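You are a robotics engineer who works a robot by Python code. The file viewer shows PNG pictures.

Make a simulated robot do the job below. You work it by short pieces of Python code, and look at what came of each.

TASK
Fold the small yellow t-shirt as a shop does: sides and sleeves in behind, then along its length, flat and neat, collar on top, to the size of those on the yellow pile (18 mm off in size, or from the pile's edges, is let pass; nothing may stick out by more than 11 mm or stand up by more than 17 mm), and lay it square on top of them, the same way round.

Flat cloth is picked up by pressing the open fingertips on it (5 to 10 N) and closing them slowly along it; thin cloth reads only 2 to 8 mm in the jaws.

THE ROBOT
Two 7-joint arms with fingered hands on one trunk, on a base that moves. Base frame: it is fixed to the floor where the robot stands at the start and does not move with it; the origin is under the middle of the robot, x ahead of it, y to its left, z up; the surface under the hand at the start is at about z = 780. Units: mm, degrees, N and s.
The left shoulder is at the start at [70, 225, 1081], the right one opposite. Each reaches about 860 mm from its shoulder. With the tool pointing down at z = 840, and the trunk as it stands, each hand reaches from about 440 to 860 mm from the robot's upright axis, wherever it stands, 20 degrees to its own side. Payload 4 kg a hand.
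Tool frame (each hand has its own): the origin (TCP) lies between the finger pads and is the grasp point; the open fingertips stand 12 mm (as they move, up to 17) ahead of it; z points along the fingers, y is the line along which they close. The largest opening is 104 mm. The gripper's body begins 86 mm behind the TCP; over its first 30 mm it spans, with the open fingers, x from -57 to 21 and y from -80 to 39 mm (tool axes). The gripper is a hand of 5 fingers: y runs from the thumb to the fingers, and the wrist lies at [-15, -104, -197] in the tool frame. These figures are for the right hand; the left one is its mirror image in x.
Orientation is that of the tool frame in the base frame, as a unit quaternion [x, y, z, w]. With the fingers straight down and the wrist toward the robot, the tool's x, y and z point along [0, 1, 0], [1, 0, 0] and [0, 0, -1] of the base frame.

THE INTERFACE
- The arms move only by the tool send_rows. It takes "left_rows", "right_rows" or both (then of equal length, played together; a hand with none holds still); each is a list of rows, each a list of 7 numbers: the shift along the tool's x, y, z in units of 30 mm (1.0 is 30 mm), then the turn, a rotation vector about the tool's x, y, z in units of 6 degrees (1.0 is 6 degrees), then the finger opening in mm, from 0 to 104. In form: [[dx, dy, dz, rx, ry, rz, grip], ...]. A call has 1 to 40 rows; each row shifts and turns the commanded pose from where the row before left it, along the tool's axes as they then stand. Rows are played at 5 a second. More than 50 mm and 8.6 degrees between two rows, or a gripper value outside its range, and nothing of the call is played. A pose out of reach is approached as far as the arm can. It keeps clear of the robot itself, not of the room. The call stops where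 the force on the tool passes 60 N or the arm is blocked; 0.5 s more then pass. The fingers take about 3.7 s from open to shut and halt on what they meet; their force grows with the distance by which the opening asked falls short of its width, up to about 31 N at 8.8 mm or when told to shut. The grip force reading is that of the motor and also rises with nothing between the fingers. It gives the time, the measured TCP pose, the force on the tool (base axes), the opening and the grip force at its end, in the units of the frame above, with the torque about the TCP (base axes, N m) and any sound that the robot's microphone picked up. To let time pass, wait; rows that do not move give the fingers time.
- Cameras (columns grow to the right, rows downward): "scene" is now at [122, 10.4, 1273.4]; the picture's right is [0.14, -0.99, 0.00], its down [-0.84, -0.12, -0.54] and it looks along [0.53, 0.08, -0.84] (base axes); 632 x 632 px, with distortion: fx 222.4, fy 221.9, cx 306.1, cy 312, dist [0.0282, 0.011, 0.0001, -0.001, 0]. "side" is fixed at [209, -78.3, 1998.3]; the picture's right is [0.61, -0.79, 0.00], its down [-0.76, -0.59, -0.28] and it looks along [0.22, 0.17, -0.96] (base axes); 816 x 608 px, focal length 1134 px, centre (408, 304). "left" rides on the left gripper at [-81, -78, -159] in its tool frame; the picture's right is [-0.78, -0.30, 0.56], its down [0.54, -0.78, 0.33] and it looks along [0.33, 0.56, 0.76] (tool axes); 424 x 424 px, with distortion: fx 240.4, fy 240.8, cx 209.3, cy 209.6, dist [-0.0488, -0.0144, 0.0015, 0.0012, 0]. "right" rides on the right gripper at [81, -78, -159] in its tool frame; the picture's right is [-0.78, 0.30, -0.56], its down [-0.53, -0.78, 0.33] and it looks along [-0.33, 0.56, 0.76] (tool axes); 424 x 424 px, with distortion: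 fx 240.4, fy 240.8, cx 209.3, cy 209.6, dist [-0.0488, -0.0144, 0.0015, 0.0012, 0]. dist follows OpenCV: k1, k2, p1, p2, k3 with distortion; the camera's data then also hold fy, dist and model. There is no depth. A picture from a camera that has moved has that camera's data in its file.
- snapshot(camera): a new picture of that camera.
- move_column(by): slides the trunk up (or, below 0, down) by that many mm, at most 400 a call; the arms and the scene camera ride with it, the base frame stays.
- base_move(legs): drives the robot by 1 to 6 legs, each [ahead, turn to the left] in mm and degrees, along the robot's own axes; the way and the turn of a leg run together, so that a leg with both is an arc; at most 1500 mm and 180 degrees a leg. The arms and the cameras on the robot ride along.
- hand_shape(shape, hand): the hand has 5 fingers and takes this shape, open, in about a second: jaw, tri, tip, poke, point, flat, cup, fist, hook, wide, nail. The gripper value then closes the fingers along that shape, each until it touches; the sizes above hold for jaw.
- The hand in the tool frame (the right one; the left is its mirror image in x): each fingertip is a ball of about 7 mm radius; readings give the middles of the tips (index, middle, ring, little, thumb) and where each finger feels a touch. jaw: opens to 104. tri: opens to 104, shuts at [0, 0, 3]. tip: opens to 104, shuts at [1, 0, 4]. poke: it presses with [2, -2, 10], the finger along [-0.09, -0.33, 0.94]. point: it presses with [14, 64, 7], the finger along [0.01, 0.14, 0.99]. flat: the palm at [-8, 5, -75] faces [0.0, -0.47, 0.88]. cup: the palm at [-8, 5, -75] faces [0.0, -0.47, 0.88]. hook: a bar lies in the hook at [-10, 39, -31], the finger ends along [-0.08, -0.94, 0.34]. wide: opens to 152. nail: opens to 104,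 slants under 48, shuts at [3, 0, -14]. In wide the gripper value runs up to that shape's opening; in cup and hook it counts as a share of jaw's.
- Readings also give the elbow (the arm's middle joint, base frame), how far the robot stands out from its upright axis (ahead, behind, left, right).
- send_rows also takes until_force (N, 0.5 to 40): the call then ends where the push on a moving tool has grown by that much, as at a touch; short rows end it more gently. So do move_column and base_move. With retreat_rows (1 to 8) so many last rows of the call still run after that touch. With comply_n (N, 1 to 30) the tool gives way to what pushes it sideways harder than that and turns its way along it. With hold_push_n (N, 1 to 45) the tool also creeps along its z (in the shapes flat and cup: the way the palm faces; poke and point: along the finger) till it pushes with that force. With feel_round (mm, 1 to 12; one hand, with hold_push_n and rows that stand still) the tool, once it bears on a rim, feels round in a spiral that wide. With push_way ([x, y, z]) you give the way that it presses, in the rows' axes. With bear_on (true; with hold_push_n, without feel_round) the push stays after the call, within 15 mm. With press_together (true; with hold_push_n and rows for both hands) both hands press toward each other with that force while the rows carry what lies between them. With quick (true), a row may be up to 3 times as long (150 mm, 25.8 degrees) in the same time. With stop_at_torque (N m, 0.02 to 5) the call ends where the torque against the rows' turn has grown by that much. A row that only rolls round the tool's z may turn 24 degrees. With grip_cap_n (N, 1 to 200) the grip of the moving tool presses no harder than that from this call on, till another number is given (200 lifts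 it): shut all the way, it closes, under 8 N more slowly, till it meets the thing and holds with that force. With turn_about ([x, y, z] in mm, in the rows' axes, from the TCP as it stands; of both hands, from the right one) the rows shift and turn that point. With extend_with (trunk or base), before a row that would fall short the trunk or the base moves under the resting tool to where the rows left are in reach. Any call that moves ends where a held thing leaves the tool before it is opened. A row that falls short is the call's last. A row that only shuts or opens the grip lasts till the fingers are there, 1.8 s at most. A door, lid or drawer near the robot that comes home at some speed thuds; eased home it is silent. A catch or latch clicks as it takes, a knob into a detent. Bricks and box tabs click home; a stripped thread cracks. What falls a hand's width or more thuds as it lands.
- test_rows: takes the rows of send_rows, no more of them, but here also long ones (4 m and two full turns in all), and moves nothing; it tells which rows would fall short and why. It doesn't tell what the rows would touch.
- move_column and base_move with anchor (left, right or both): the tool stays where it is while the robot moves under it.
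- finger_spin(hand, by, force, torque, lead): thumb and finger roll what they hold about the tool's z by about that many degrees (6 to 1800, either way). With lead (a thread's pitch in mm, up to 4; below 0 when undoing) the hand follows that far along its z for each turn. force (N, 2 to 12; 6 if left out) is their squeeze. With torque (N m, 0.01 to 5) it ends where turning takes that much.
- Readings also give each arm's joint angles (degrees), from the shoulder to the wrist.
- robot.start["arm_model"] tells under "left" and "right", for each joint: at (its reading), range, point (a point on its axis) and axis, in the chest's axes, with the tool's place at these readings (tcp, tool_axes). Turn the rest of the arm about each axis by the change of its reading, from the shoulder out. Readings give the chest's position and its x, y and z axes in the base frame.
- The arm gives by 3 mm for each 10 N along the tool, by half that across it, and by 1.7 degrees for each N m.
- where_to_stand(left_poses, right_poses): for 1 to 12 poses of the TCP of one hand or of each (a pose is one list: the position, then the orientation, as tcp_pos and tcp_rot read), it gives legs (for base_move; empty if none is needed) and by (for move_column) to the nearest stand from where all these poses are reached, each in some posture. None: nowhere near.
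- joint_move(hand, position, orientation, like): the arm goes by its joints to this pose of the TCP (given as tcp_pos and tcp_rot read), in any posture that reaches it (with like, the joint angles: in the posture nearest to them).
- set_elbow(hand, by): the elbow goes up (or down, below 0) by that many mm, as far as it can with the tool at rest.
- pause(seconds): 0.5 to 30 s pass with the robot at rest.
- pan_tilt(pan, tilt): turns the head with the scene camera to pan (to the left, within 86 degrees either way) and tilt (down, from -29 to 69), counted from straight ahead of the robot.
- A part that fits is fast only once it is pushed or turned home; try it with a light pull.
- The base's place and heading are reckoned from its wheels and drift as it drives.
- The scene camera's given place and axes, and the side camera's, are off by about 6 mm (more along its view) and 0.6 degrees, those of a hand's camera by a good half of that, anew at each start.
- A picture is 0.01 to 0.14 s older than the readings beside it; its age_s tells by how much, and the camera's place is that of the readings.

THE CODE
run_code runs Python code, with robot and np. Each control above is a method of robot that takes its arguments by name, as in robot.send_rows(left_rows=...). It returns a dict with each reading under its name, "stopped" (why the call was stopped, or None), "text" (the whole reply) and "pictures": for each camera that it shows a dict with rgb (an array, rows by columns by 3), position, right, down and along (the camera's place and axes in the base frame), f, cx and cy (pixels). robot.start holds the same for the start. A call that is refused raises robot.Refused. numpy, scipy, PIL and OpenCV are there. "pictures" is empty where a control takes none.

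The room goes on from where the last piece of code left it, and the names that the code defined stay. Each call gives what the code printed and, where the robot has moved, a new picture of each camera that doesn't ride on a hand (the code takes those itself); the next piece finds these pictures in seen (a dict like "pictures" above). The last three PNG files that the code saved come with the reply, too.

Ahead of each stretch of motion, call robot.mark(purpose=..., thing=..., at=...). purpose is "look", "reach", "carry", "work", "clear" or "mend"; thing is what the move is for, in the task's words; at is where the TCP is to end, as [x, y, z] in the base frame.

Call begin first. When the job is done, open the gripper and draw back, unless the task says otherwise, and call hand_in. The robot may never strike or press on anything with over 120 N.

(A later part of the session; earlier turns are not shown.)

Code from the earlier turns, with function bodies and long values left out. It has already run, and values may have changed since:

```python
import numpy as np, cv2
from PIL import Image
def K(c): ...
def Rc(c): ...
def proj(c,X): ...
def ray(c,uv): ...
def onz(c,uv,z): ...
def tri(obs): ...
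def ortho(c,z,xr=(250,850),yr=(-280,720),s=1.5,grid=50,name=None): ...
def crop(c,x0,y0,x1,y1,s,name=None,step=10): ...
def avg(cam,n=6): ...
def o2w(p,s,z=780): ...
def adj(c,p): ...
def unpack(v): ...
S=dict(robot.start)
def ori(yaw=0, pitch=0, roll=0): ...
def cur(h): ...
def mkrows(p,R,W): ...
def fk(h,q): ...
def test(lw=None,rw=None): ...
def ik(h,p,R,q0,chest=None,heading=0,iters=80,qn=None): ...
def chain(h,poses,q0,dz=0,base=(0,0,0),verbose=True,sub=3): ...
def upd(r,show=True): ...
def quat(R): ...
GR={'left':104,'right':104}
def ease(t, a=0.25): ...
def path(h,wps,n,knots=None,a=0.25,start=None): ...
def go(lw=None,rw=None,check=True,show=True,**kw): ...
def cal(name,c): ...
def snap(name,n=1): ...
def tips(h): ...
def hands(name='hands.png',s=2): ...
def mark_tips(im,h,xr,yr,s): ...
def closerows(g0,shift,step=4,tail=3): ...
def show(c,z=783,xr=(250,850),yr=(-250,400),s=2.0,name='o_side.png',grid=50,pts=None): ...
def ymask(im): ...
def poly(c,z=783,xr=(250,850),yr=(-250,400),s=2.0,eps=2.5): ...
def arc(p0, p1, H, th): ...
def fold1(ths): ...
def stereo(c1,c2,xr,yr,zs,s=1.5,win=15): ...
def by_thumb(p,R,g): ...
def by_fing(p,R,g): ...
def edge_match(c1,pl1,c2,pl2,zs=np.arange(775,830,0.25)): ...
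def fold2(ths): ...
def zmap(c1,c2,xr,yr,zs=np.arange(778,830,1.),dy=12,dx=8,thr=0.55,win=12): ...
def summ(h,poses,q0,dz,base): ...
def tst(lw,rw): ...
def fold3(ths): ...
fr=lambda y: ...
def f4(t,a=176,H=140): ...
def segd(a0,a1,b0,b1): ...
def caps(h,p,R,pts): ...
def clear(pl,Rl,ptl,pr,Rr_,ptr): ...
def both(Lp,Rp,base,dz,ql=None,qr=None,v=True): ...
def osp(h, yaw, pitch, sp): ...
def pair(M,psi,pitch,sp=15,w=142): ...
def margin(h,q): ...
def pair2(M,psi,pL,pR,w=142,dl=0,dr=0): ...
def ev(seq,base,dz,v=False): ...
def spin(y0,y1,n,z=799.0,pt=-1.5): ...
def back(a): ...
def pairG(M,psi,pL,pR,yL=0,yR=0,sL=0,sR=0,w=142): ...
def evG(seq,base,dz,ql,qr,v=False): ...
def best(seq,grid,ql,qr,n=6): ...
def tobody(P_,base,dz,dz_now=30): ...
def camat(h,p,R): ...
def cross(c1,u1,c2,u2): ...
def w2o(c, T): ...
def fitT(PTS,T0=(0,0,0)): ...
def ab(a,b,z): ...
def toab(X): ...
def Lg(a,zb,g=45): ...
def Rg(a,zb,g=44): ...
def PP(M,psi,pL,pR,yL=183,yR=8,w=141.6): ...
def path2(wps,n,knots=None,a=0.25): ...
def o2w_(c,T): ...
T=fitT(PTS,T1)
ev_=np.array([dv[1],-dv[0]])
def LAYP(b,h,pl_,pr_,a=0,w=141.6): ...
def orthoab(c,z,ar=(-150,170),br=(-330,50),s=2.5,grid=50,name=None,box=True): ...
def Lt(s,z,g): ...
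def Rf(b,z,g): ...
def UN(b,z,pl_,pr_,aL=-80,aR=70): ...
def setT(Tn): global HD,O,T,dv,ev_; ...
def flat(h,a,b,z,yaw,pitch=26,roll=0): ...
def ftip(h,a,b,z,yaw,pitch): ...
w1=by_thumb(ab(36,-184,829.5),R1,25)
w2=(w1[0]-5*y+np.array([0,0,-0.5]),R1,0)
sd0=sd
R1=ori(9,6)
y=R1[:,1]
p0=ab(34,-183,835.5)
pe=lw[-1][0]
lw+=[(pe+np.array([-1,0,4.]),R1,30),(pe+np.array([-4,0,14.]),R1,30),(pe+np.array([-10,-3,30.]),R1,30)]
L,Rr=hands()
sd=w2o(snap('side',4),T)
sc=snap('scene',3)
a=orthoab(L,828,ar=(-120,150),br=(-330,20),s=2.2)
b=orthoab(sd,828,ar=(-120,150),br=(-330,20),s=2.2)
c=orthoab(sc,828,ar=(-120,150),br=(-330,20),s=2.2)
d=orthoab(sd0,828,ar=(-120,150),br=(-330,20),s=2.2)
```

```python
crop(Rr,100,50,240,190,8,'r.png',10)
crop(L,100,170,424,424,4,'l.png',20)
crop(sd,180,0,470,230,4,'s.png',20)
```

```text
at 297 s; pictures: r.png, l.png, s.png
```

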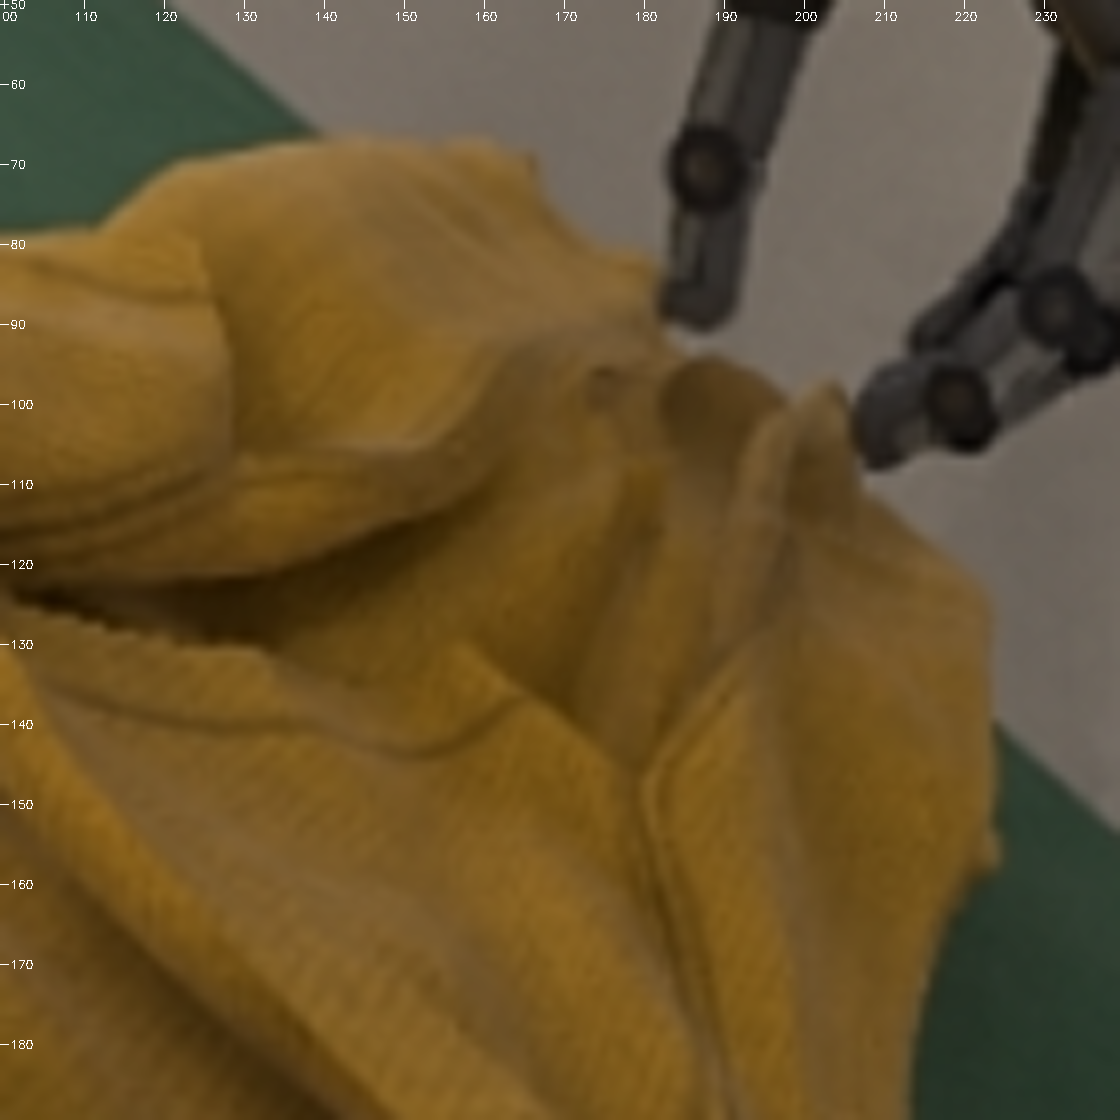

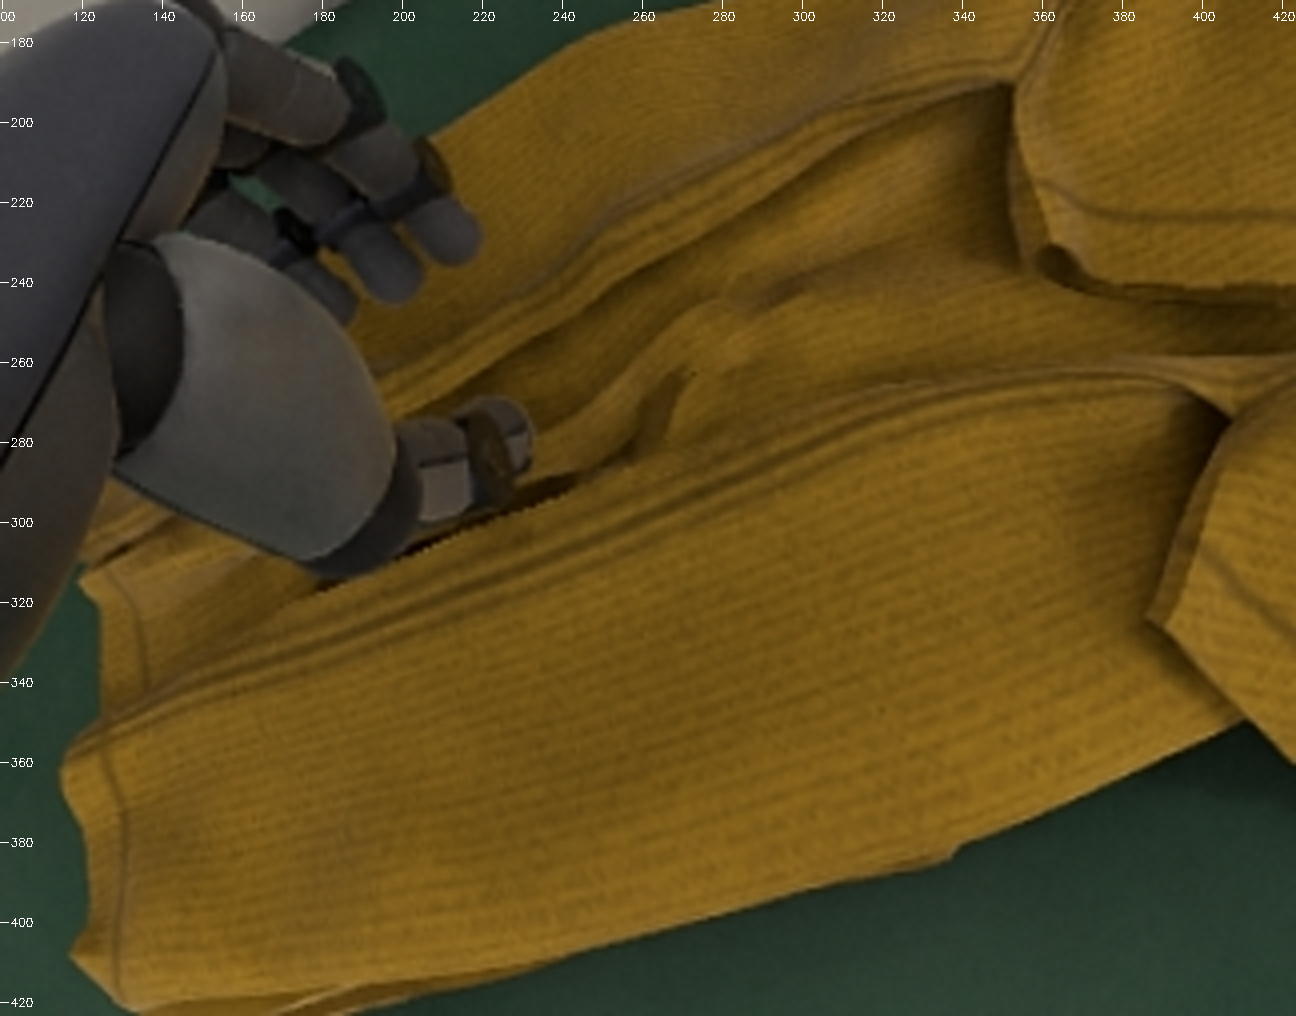

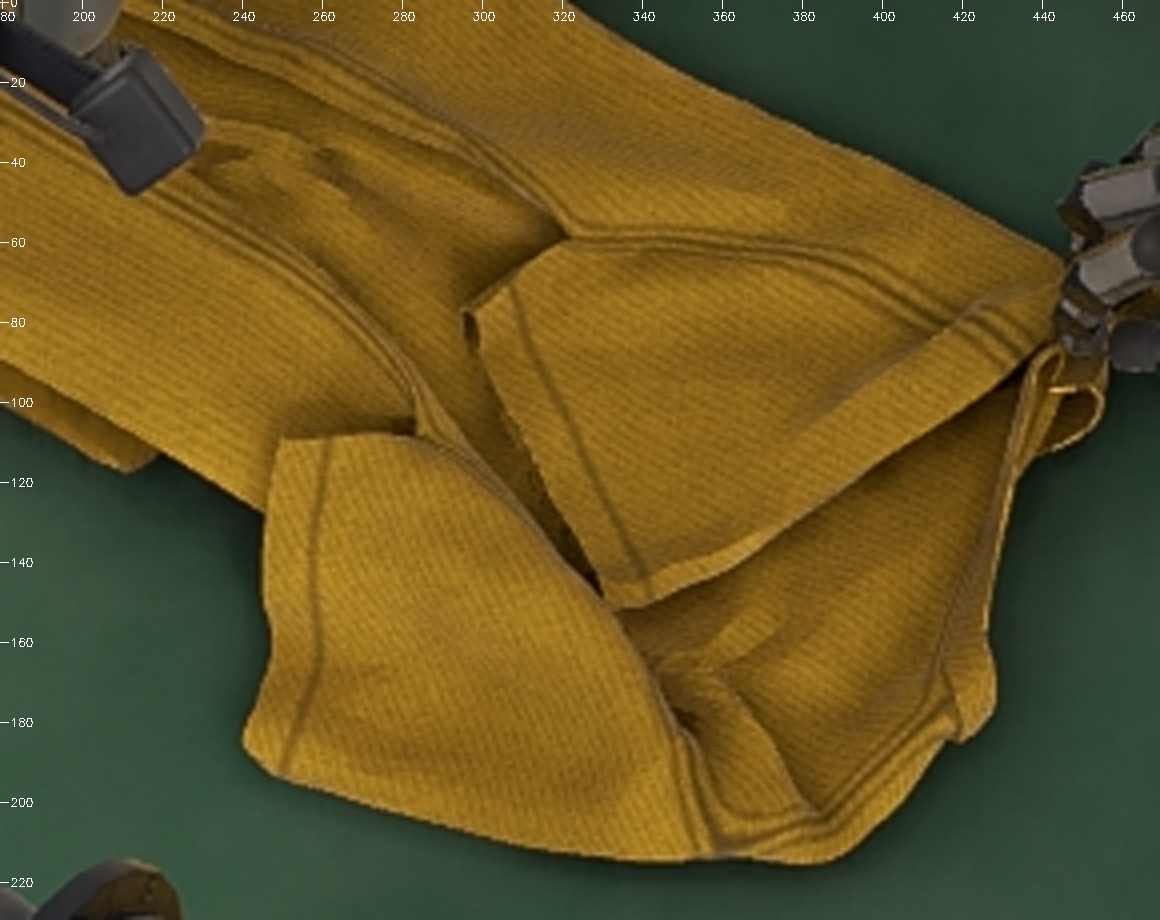

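```python
RN=ori(9,20)
w=by_thumb(ab(-99,-112,826),RN,17)
hov=(w[0]+np.array([0,0,22.]),RN,17)
lw=path('left',[(ab(-45,-140,870),ori(9,14),20),hov,w],13)
tst(lw,None)
robot.mark(purpose='reach',thing='near fold edge of the yellow t-shirt',at=[float(x) for x in w[0]])
go(lw=lw)
L,Rr=hands()
sd=w2o(snap('side',4),T); sc=snap('scene',3)
a=orthoab(L,826,ar=(-130,140),br=(-330,20),s=2.2)
b=orthoab(sd,826,ar=(-130,140),br=(-330,20),s=2.2)
c=orthoab(sc,826,ar=(-130,140),br=(-330,20),s=2.2)
Image.fromarray(np.vstack([np.hstack([a,b]),np.hstack([c,c*0])])).save('o1.png')
print([np.round(toab(t)) for t in tips('left')])
```

```text
left hand would fall short: row 8, 9 (row 8: joint 4 at its end (1 is at the shoulder); short by 6.0 mm and 0.0 degrees; another posture of the arm reaches the last pose; with extend_with the robot looks for a place from which the rows are in reach)
left hand would fall short: row 8, 9 (row 8: joint 4 at its end (1 is at the shoulder); short by 6.0 mm and 0.0 degrees; another posture of the arm reaches the last pose; with extend_with the robot looks for a place from which the rows are in reach)
left fingertips at the last pose, as now bent (base frame): [[548.0, 562.0, 838.0], [545.0, 578.0, 838.0], [542.0, 594.0, 841.0], [537.0, 609.0, 854.0], [506.0, 561.0, 824.0]]
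Traceback (most recent call last):
  File "code141", line 7, in <module>
    go(lw=lw)
    ~~^^^^^^^
  File "code10", line 25, in go
    print(t['text']); raise RuntimeError('short')
                      ^^^^^^^^^^^^^^^^^^^^^^^^^^^
RuntimeError: short
at 297 s; pictures: scene, side
```

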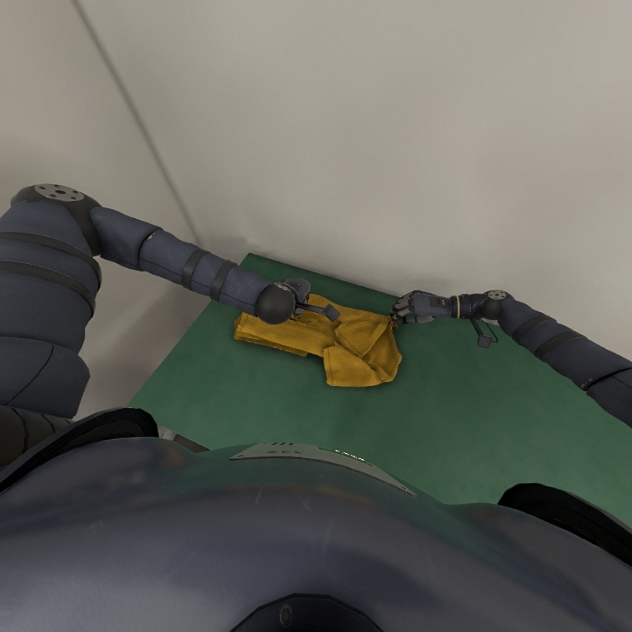

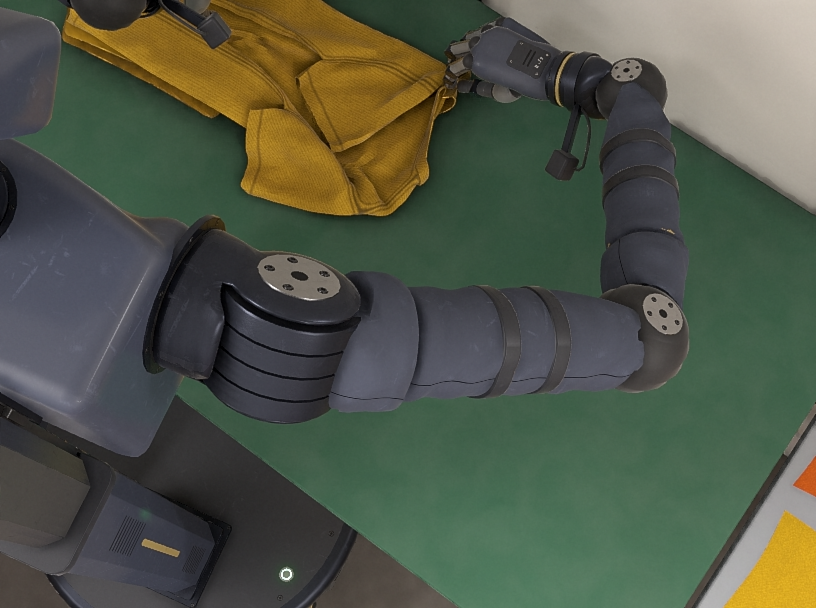

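```python
for yaw,p in[(9,14),(9,11),(0,14),(18,14),(9,8)]:
    RN=ori(yaw,p)
    w=by_thumb(ab(-99,-115,826),RN,17)
    hov=(w[0]+np.array([3,0,18.]),RN,17)
    lw=path('left',[(ab(-45,-145,864),ori(9,8),20),hov,w,(w[0]-14*np.r_[ev_,0] if len(ev_)==2 else w[0]-14*ev_,RN,0)],16)
    print(yaw,p); tst(lw,None)
print(robot.start['arm_model']['left']['range'])
```

```text
9 14
left hand would fall short: row 11 (row 11: joint 4 at its end (1 is at the shoulder); short by 10.0 mm and 1.0 degrees; the last pose is in reach with the trunk moved by 50.0 mm; with extend_with the robot looks for a place from which the rows are in reach)
9 11
left hand would fall short: row 11 (row 11: joint 4 at its end (1 is at the shoulder); short by 5.0 mm and 0.0 degrees; another posture of the arm reaches the last pose; with extend_with the robot looks for a place from which the rows are in reach)
0 14
left hand would fall short: row 11 (row 11: joint 4 at its end (1 is at the shoulder); short by 10.0 mm and 2.0 degrees; another posture of the arm reaches the last pose; with extend_with the robot looks for a place from which the rows are in reach)
18 14
every row is in reach
9 8
every row is in reach
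[[-66.0, 170.0], [-23.0, 147.0], [-147.0, 147.0], [2.0, 144.0], [-164.0, 164.0], [-115.0, 115.0], [-172.0, 172.0]]
at 297 s; pictures: scene, side
```

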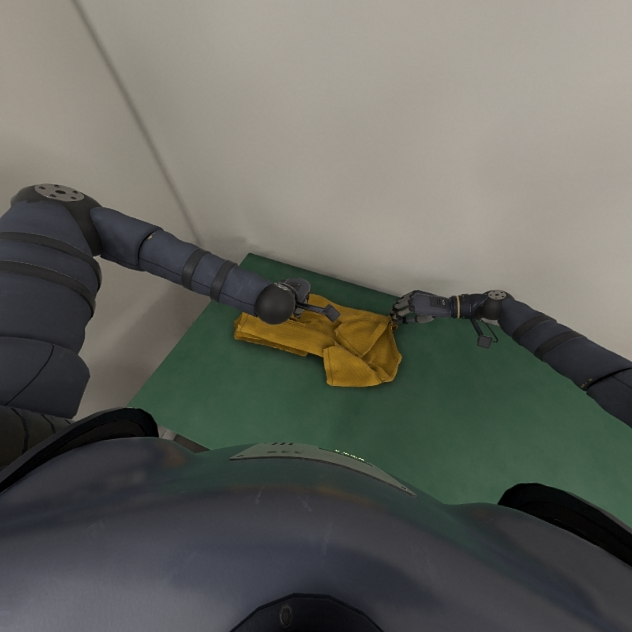

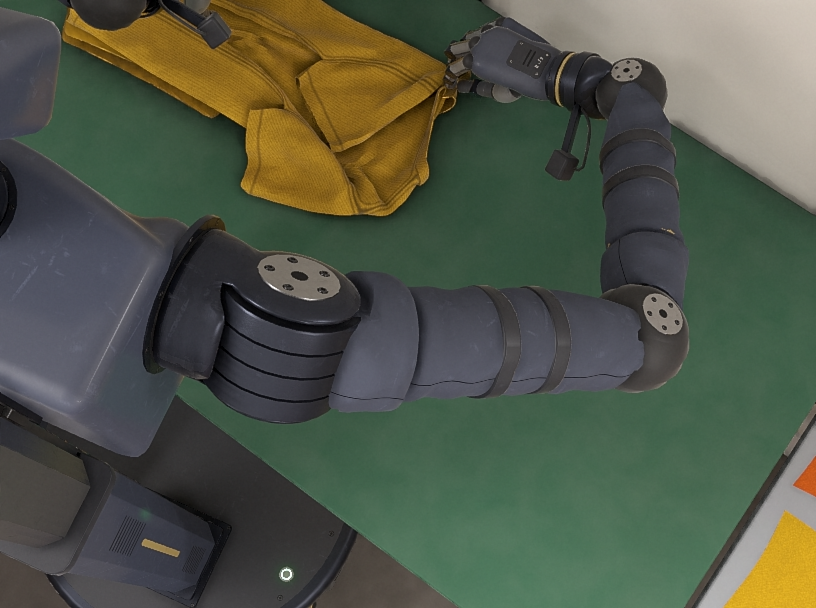

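```python
RN=ori(18,14)
w=by_thumb(ab(-99,-118,826),RN,17)
hov=(w[0]+np.array([3,0,18.]),RN,17)
lw=path('left',[(ab(-45,-145,864),ori(14,9),20),hov,w],13)
robot.mark(purpose='reach',thing='near fold edge of the yellow t-shirt',at=[float(x) for x in w[0]])
go(lw=lw)
L,Rr=hands()
sd=w2o(snap('side',4),T); sc=snap('scene',3)
a=orthoab(L,826,ar=(-130,140),br=(-330,20),s=2.2)
b=orthoab(sd,826,ar=(-130,140),br=(-330,20),s=2.2)
c=orthoab(sc,826,ar=(-130,140),br=(-330,20),s=2.2)
Image.fromarray(np.vstack([np.hstack([a,b]),np.hstack([c,c*0])])).save('o1.png')
print([np.round(toab(t)) for t in tips('left')])
```

```text
t 299.6 stopped: None chest [203.4, 327.3, 1184.8]
   left [526.5, 560.6, 833.0] [0.7, 0.5, 1.7] 16.2 0.1 [72.6, 41.8, -125.4, 141.5, -2.0, -98.4, 118.1]
   right [740.3, 245.8, 803.3] [0.2, 0.4, -1.0] 4.1 15.1 [42.4, 53.1, -63.0, 76.2, 138.1, -59.8, -98.4]
[array([[ -66., -120.,  833.]]), array([[ -70., -102.,  833.]]), array([[-73., -87., 837.]]), array([[-76., -70., 850.]]), array([[ -99., -118.,  826.]])]
at 300 s; pictures: scene, side, hands.png, o1.png
```

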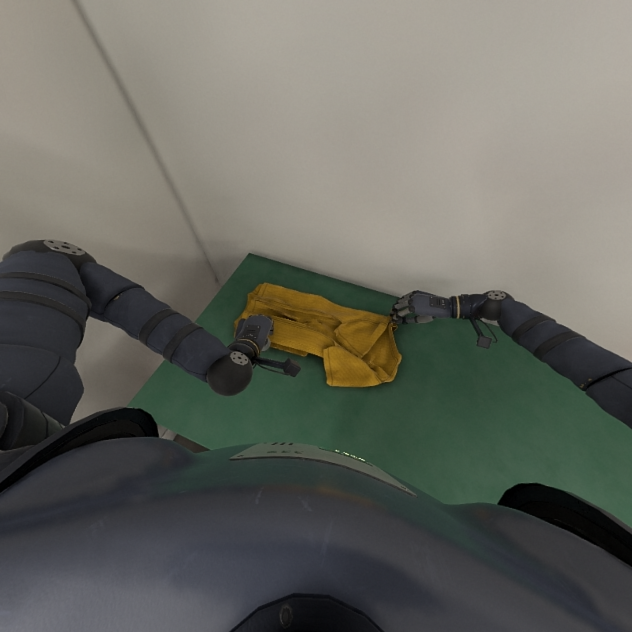

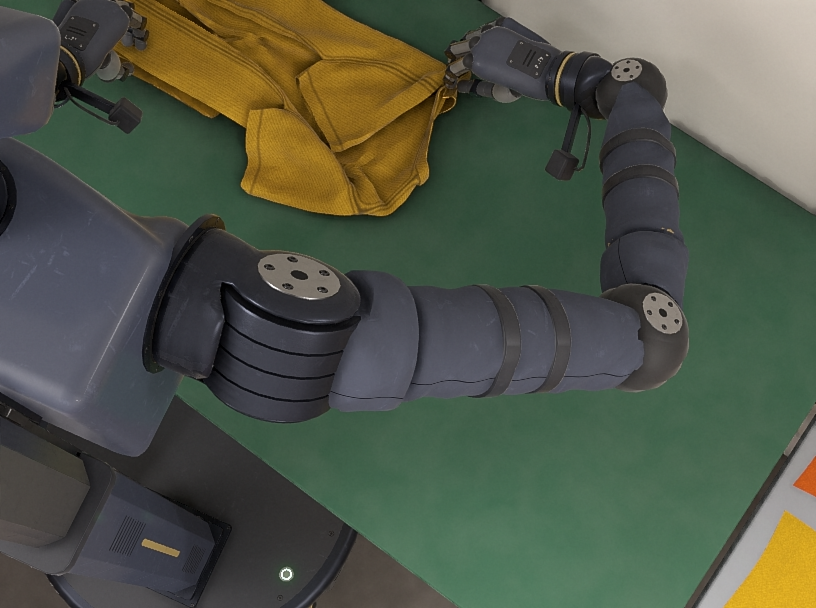

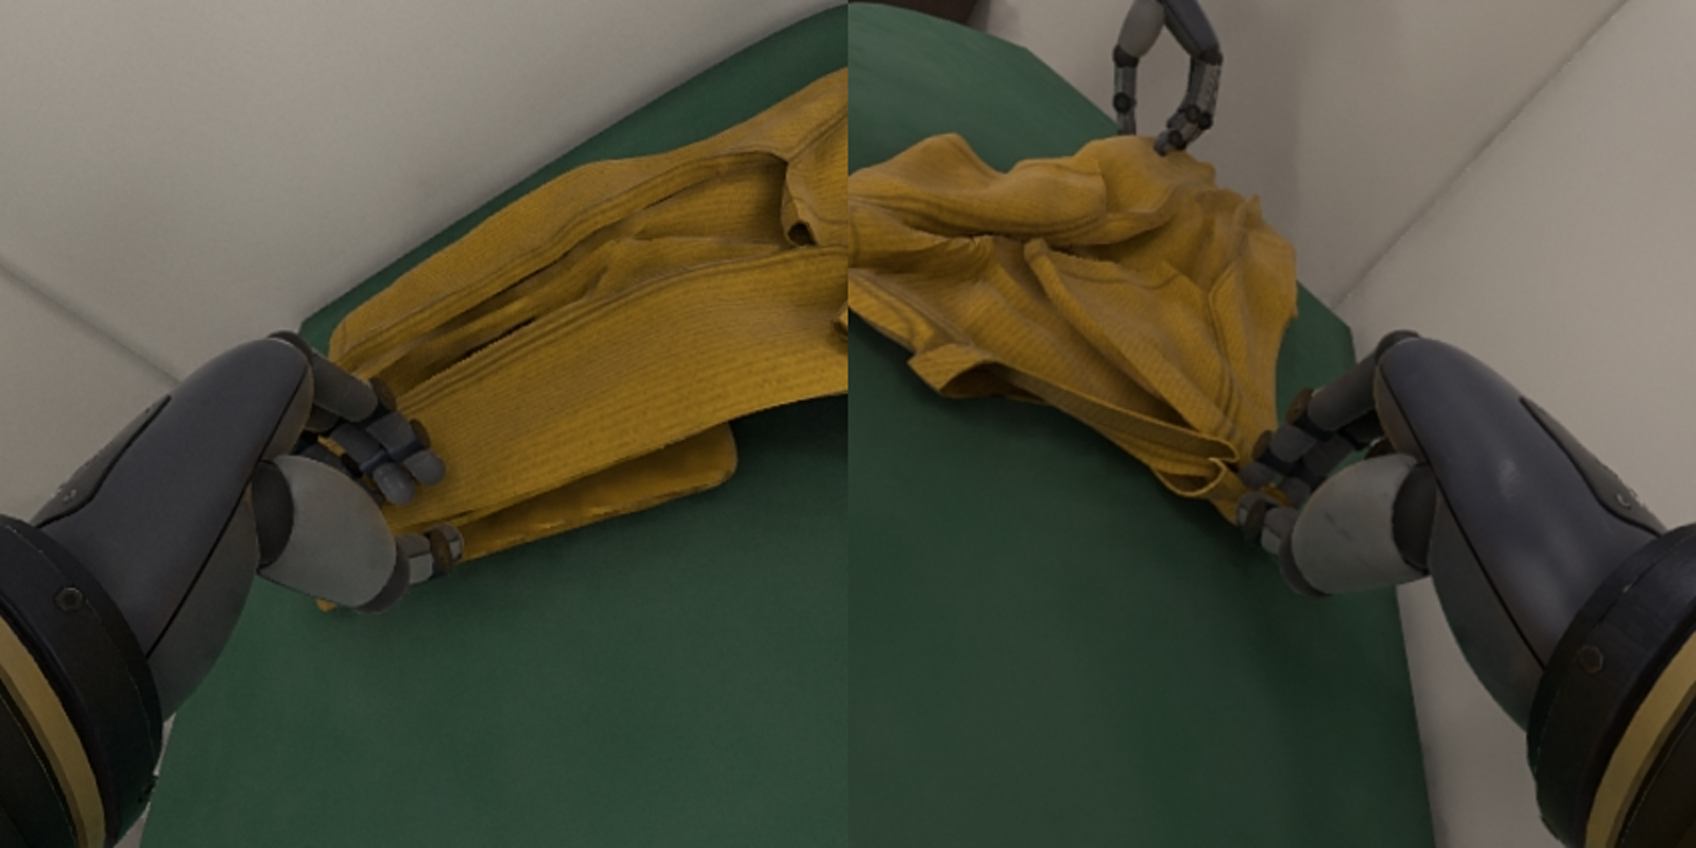

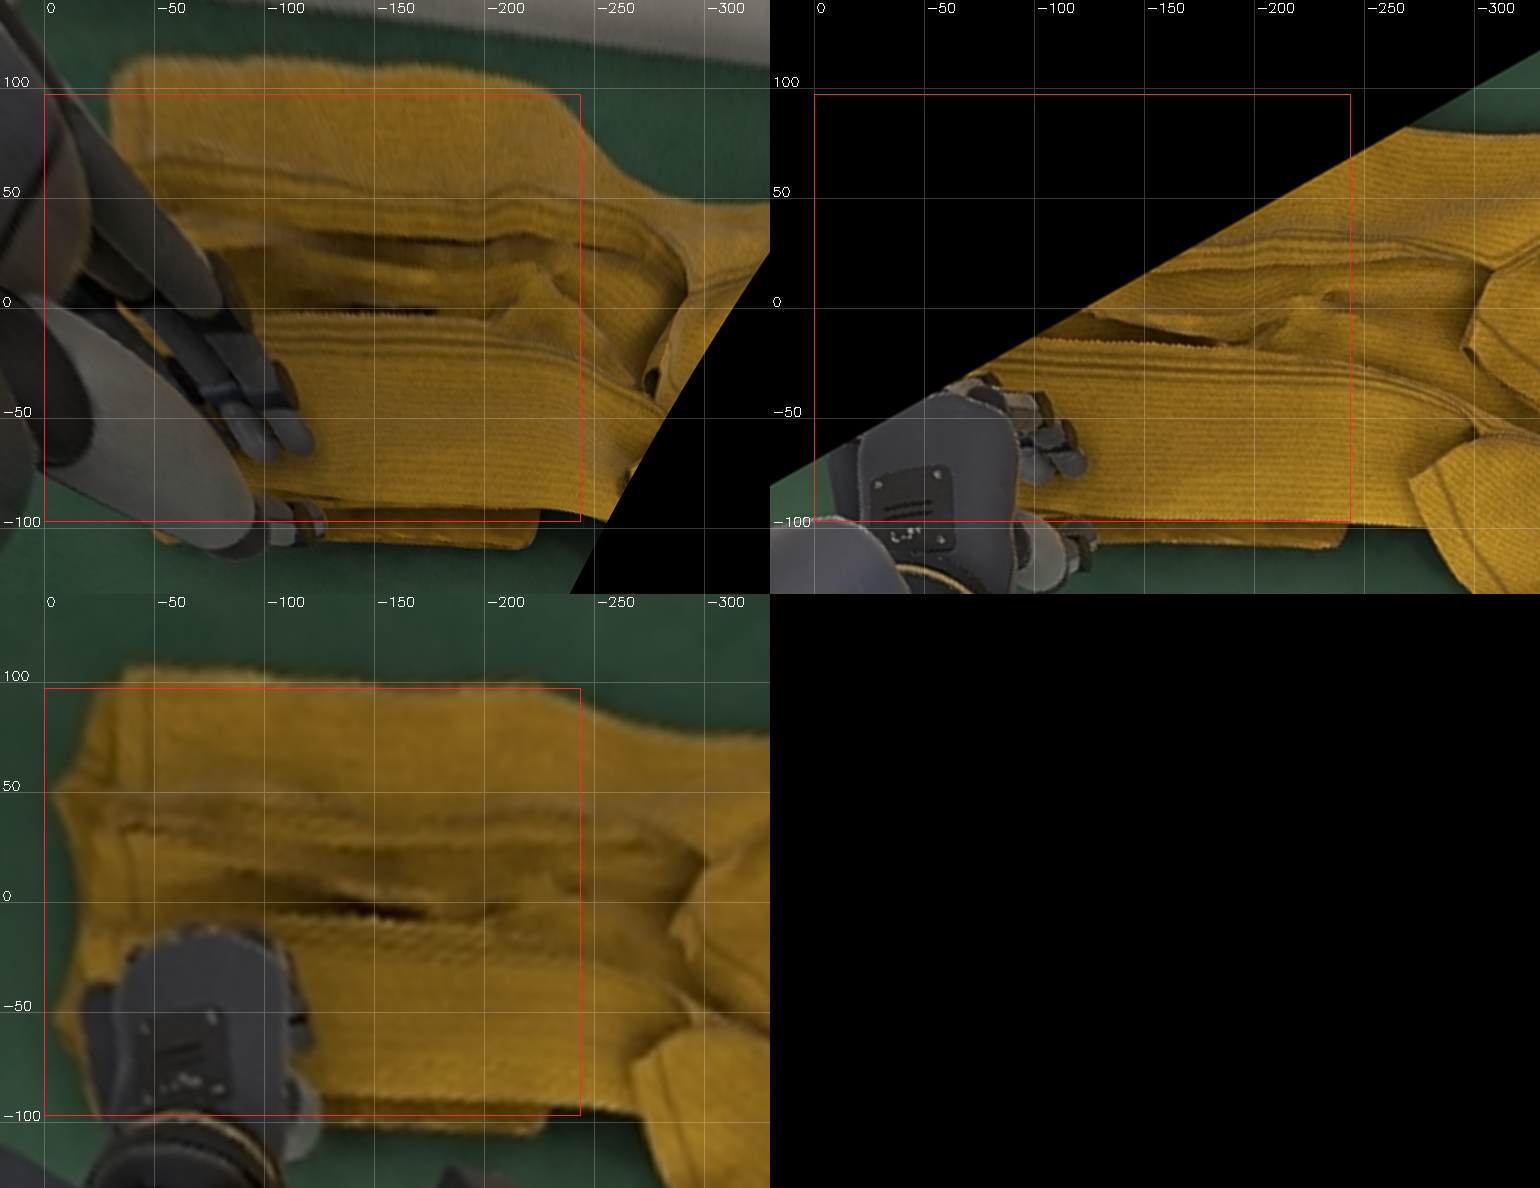

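```python
p,R=cur('left')
R1=ori(18,12)
p1=p+np.array([0,0,-3.]); y=R1[:,1]
p2=p1+np.array([y[0],y[1],0])*1.5+np.array([0,0,-0.5])
lw=[(p1,R1,16)]+[(p1+(p2-p1)*k/4,R1,16-4*k) for k in range(1,5)]+[(p2,R1,0)]*2
e3=ab(1,0,0)-ab(0,0,0); d3=ab(0,1,0)-ab(0,0,0); Z=np.array([0,0,1.])
p3=p2-14*e3+2*Z
robot.mark(purpose='work',thing='near fold edge of the yellow t-shirt',at=[float(x) for x in p3])
go(lw=lw,grip_cap_n=15)
print(S['left_opening'])
go(lw=path('left',[(p3,R1,0)],4))
L,Rr=hands()
sd=w2o(snap('side',4),T); sc=snap('scene',3)
a=orthoab(L,826,ar=(-130,140),br=(-330,20),s=2.2)
b=orthoab(sd,826,ar=(-130,140),br=(-330,20),s=2.2)
c=orthoab(sc,826,ar=(-130,140),br=(-330,20),s=2.2)
Image.fromarray(np.vstack([np.hstack([a,b]),np.hstack([c,c*0])])).save('o1.png')
print([np.round(toab(t)) for t in tips('left')])
```

```text
t 301.7 stopped: None chest [203.0, 327.2, 1184.8]
   left [528.5, 561.2, 832.4] [-0.9, 2.3, 6.7] 7.3 14.6 [73.2, 42.7, -124.3, 141.2, 0.3, -96.2, 117.5]
   right [740.0, 245.9, 803.5] [0.3, 0.4, -1.0] 4.1 15.2 [42.4, 53.1, -63.0, 76.2, 138.1, -59.8, -98.4]
7.3
t 303.0 stopped: None chest [203.5, 327.1, 1184.8]
   left [516.1, 558.4, 832.3] [4.8, 1.4, 7.2] 7.0 14.8 [71.7, 42.4, -124.7, 142.7, -0.8, -98.6, 117.8]
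   right [740.3, 245.7, 803.3] [0.3, 0.4, -1.1] 4.1 15.1 [42.4, 53.1, -63.0, 76.2, 138.1, -59.8, -98.4]
[array([[ -83., -122.,  831.]]), array([[ -88., -105.,  832.]]), array([[-94., -89., 832.]]), array([[-96., -74., 846.]]), array([[ -96., -118.,  832.]])]
at 303 s; pictures: scene, side, hands.png, o1.png
```

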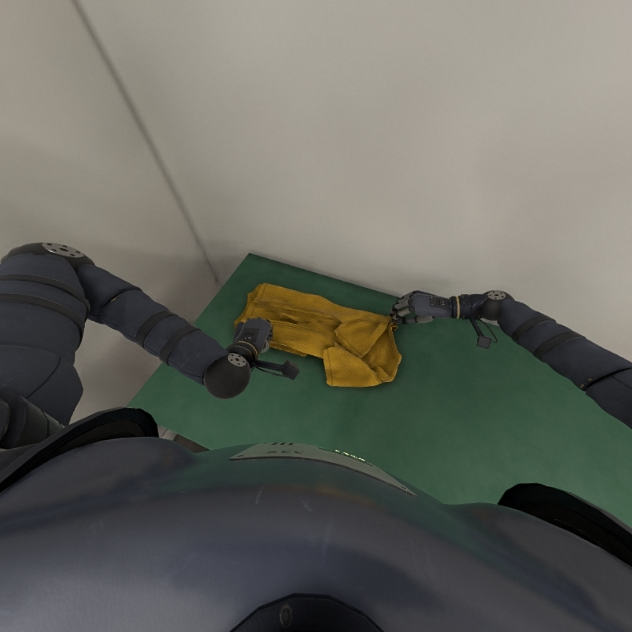

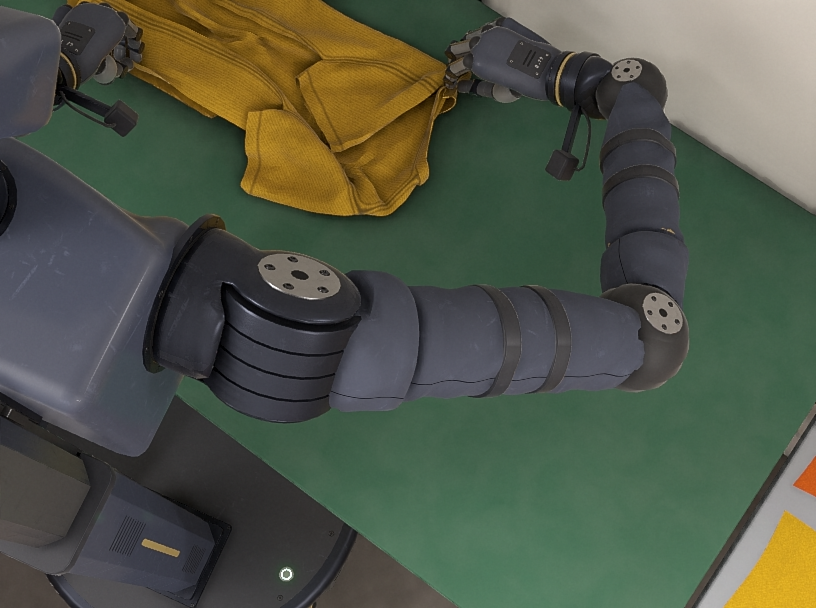

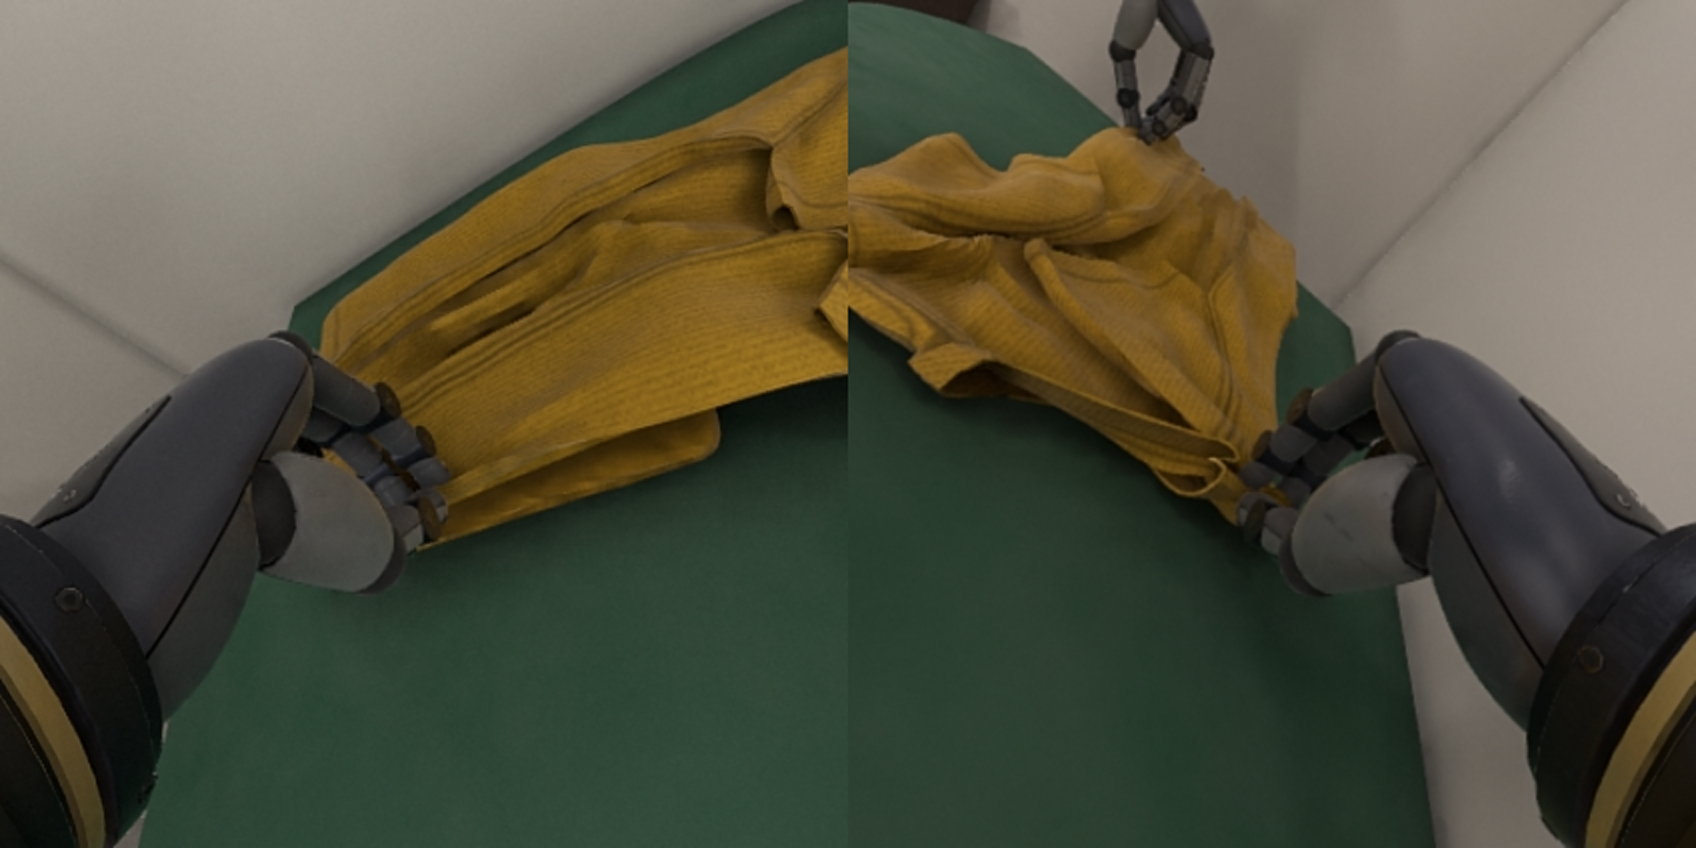

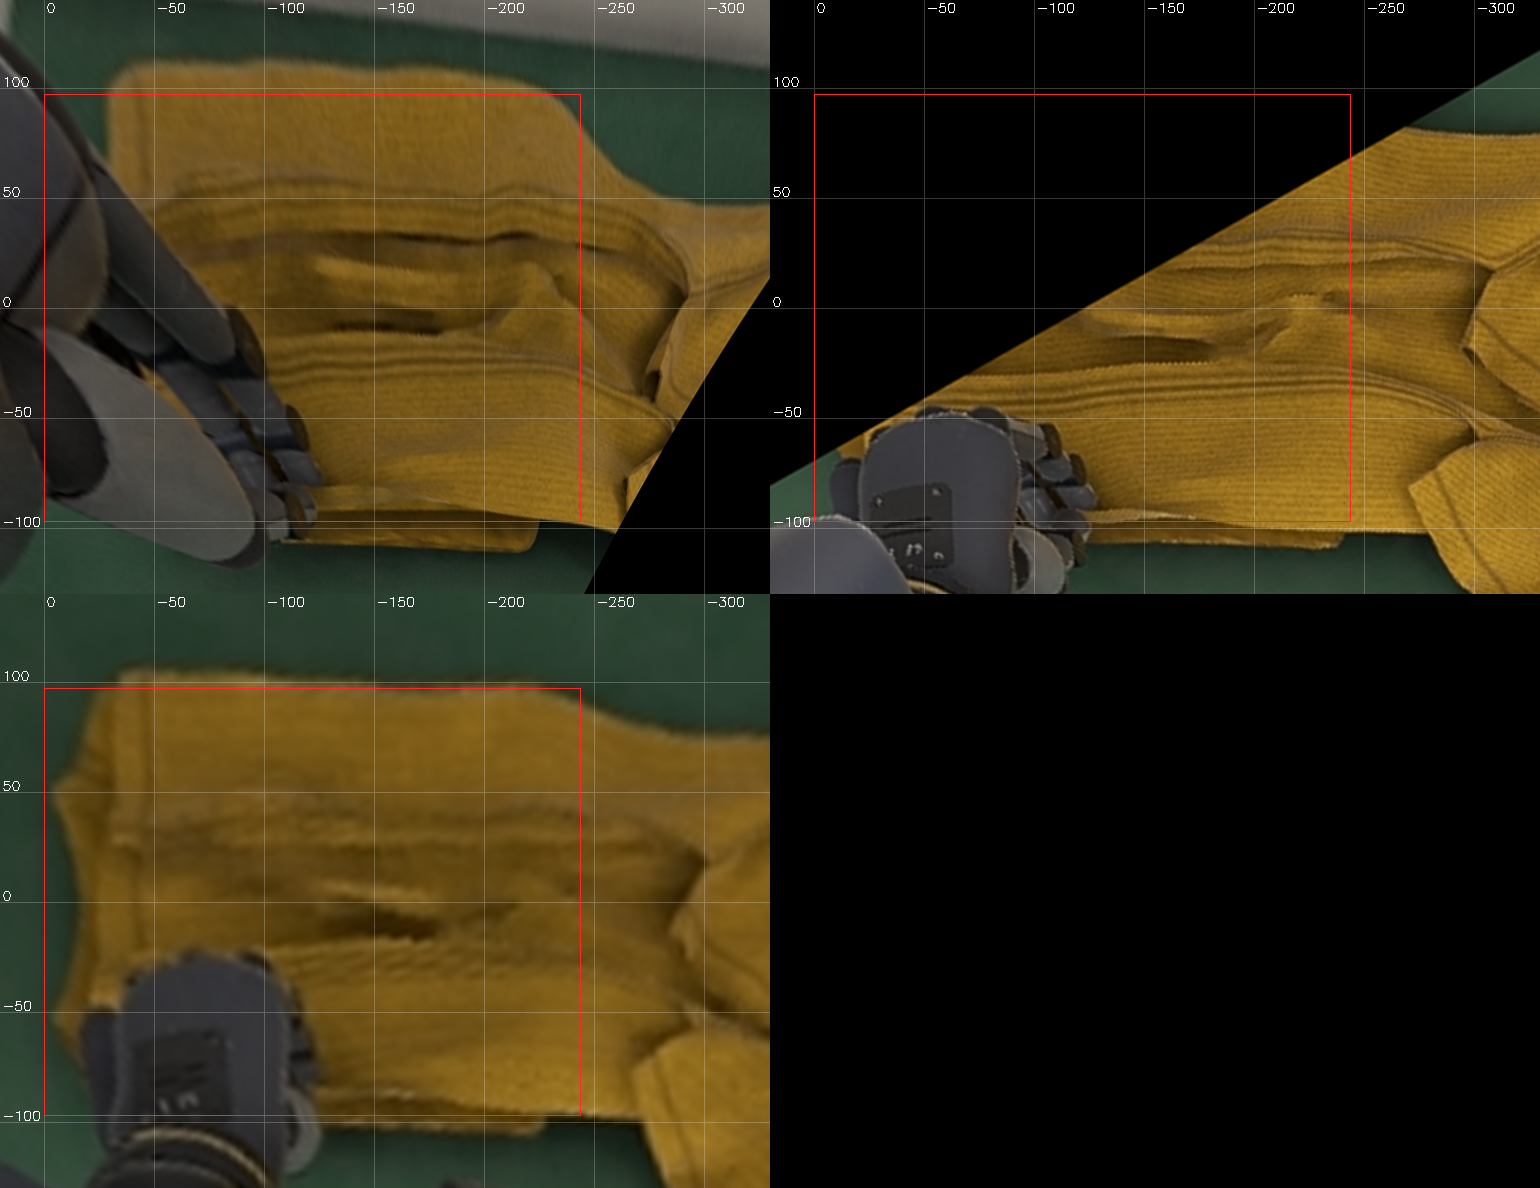

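```python
p,R=cur('left'); y=R[:,1]
l1=[(p+1.5*Z-2*e3,ori(18,11),11),(p+3*Z-3*e3,ori(18,10),16),(p+7*Z-3*e3,ori(18,8),19),(p+16*Z-3*e3,ori(18,5),19)]
RC=ori(-3,8)
hovL=by_thumb(ab(-163,-334,822),RC,20)
l2=path('left',[(ab(-100,-170,868),ori(12,3),20),(ab(-140,-290,862),ori(0,6),20),hovL],16,start=l1[-1][:2])
lw=l1+[(a,b,20) for a,b,g in l2]
p,R=cur('right')
r1=[(p-3*Z-3*d3,R,0),(p-5*Z-6*d3,R,6),(p-4*Z-9*d3,R,12),(p-3*Z-13*d3,R,18),(p-2*Z-18*d3,R,22),(p-1*Z-28*d3,R,24),(p+6*Z-40*d3,R,24)]
hovR=(ab(-36,-484,830),ori(99,25),6)
GR['right']=24
r2=path('right',[(ab(50,-505,832),ori(99,27),16),hovR],13,start=r1[-1][:2])
GR['right']=0
rw=r1+r2
print(len(lw),len(rw)); tst(lw,rw)
```

```text
20 20
left hand would fall short: row 4, 8, 15, 16, 17, 18, 19 (row 4: joint 4 at its end (1 is at the shoulder); short by 10.0 mm and 3.0 degrees; the last pose is in reach with the trunk moved by 50.0 mm; with extend_with the robot looks for a place from which the rows are in reach)
at 303 s; pictures: scene, side
```

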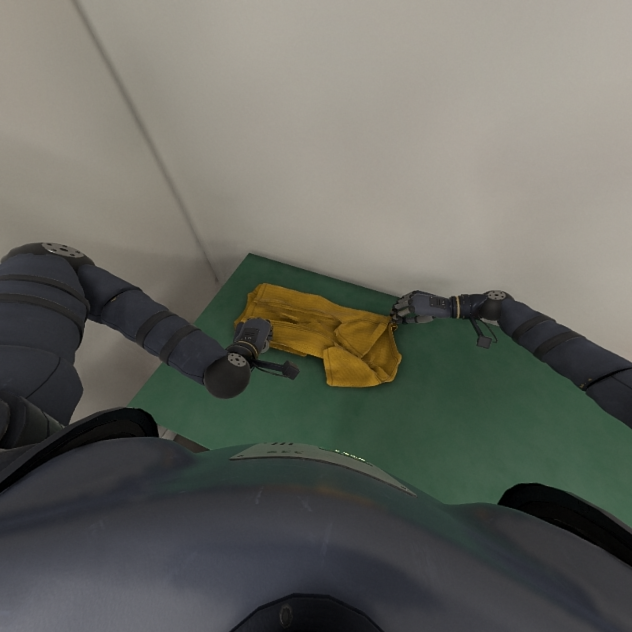

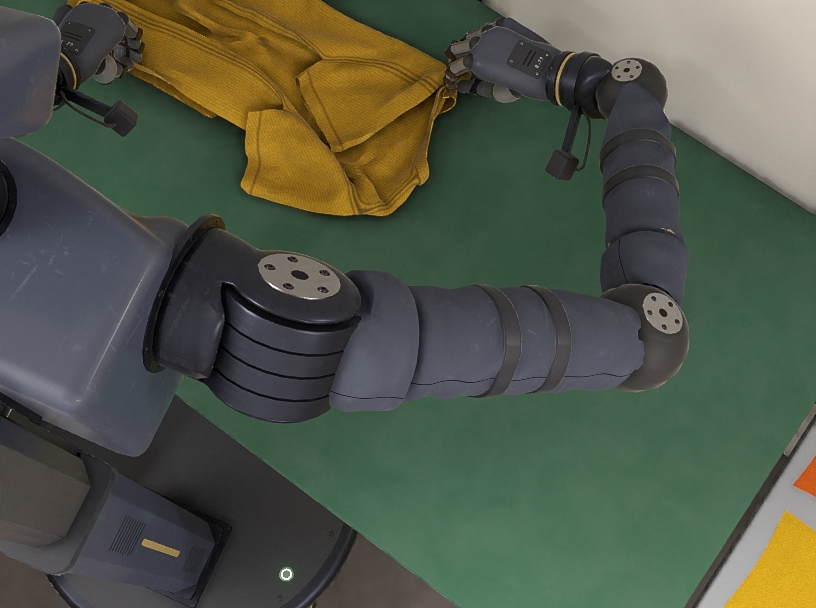

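```python
base=(199.6,325.6,13.9)
print(S['chest position'],S['robot x, y, heading'],S['trunk travel left (down, up)'])
qL=np.array(S['left_joint angles']);qR=np.array(S['right_joint angles'])
ch=np.array(S['chest position'],float)
for dz in(0,60):
  for yaw in(-3,-20,-35):
    for pit in(8,0):
        w=by_thumb(ab(-163,-334,790),ori(yaw,pit),20)
        a=ik('left',w[0],w[1],qL,ch+[0,0,dz],13.9,iters=60)
        w2=(ab(-55,-365,885),ori(min(yaw,-20),0))
        b=ik('left',w2[0],w2[1],a[0],ch+[0,0,dz],13.9,iters=60)
        c=ik('left',ab(48,-385,805),ori(-40,5),b[0],ch+[0,0,dz],13.9,iters=60)
        print(dz,yaw,pit,np.round(a[0]),round(a[1],1),'|',np.round(b[0]),round(b[1],1),'|',np.round(c[0]),round(c[1],1))
```

```text
[203.5, 327.1, 1184.8] [199.7, 325.6, 13.9] [-679.0, 261.0]
0 -3 8 [  57.    6. -116.  125.    4. -103.  106.] 0.0 | [ 74.  11. -97. 120.  35. -81.  79.] 0.0 | [  71.   12. -101.   93.   38.  -43.   49.] 0.0
0 -3 0 [  62.    6. -114.  124.   18.  -98.  107.] 0.0 | [  77.   10. -100.  120.   37.  -79.   82.] 0.0 | [  73.   11. -105.   93.   39.  -42.   52.] 0.0
0 -20 8 [  62.   11. -118.  128.    3.  -87.   96.] 0.0 | [ 75.  11. -98. 120.  36. -80.  80.] 0.0 | [  72.   12. -103.   93.   38.  -43.   50.] 0.0
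0 -20 0 [  65.   10. -115.  126.   16.  -84.   94.] 0.0 | [  77.   10. -100.  120.   37.  -79.   82.] 0.0 | [  73.   11. -104.   93.   39.  -42.   52.] 0.0
0 -35 8 [  67.   15. -120.  129.    3.  -72.   88.] 0.0 | [  81.   14. -102.  119.   41.  -65.   69.] 0.0 | [  73.   11. -105.   93.   39.  -42.   52.] 0.0
0 -35 0 [  70.   12. -117.  126.   17.  -71.   84.] 0.0 | [  81.   14. -102.  119.   41.  -65.   69.] 0.0 | [  73.   11. -105.   93.   39.  -42.   52.] 0.0
60 -3 8 [  49.    9. -117.  116.   -4.  -96.  104.] 0.0 | [  66.   11. -101.  115.   26.  -77.   78.] 0.0 | [  65.   10. -105.   86.   33.  -37.   50.] 0.0
60 -3 0 [  54.    8. -115.  116.    8.  -92.  104.] 0.0 | [  69.   11. -103.  115.   27.  -76.   80.] 0.0 | [  67.    9. -107.   86.   32.  -36.   53.] 0.0
60 -20 8 [  55.   13. -121.  119.   -5.  -81.   96.] 0.0 | [  68.   11. -102.  115.   27.  -76.   80.] 0.0 | [  66.    9. -106.   86.   32.  -37.   52.] 0.0
60 -20 0 [  58.   11. -118.  118.    8.  -79.   93.] 0.0 | [  69.   11. -103.  115.   27.  -76.   81.] 0.0 | [  67.    9. -107.   86.   32.  -36.   53.] 0.0
60 -35 8 [  60.   16. -123.  120.   -5.  -66.   88.] 0.0 | [  75.   13. -107.  114.   32.  -61.   70.] 0.0 | [  67.    9. -108.   86.   32.  -36.   53.] 0.0
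60 -35 0 [  63.   13. -121.  118.    9.  -66.   83.] 0.0 | [  74.   13. -107.  114.   32.  -61.   69.] 0.0 | [  67.    9. -107.   86.   32.  -36.   53.] 0.0
at 303 s; pictures: none, as the robot has not moved
```

```python
p,R=cur('left')
l1=[(p+1.5*Z-1*e3,ori(18,10),11),(p+3*Z-2*e3,ori(18,8),16),(p+7*Z-2*e3,ori(18,5),19),(p+15*Z-0*e3,ori(17,1),19)]
for yaw,pit in[(-3,4),(-12,4),(-20,4),(-20,8)]:
    RC=ori(yaw,pit)
    hovL=by_thumb(ab(-163,-330,822),RC,20)
    l2=path('left',[(ab(-88,-170,864),ori(10,-3),20),(ab(-125,-285,858),ori(yaw+4,0),20),hovL],16,start=l1[-1][:2])
    lw=l1+[(a,b,20) for a,b,g in l2]
    print(yaw,pit); tst(lw,rw)
```

```text
-3 4
left hand would fall short: row 19 (row 19: the arm would meet the robot's body; short by 4.0 mm and 0.0 degrees; the last pose is in reach with the trunk moved by 50.0 mm; with extend_with the robot looks for a place from which the rows are in reach)
-12 4
every row is in reach
-20 4
every row is in reach
-20 8
every row is in reach
at 303 s; pictures: scene, side
```

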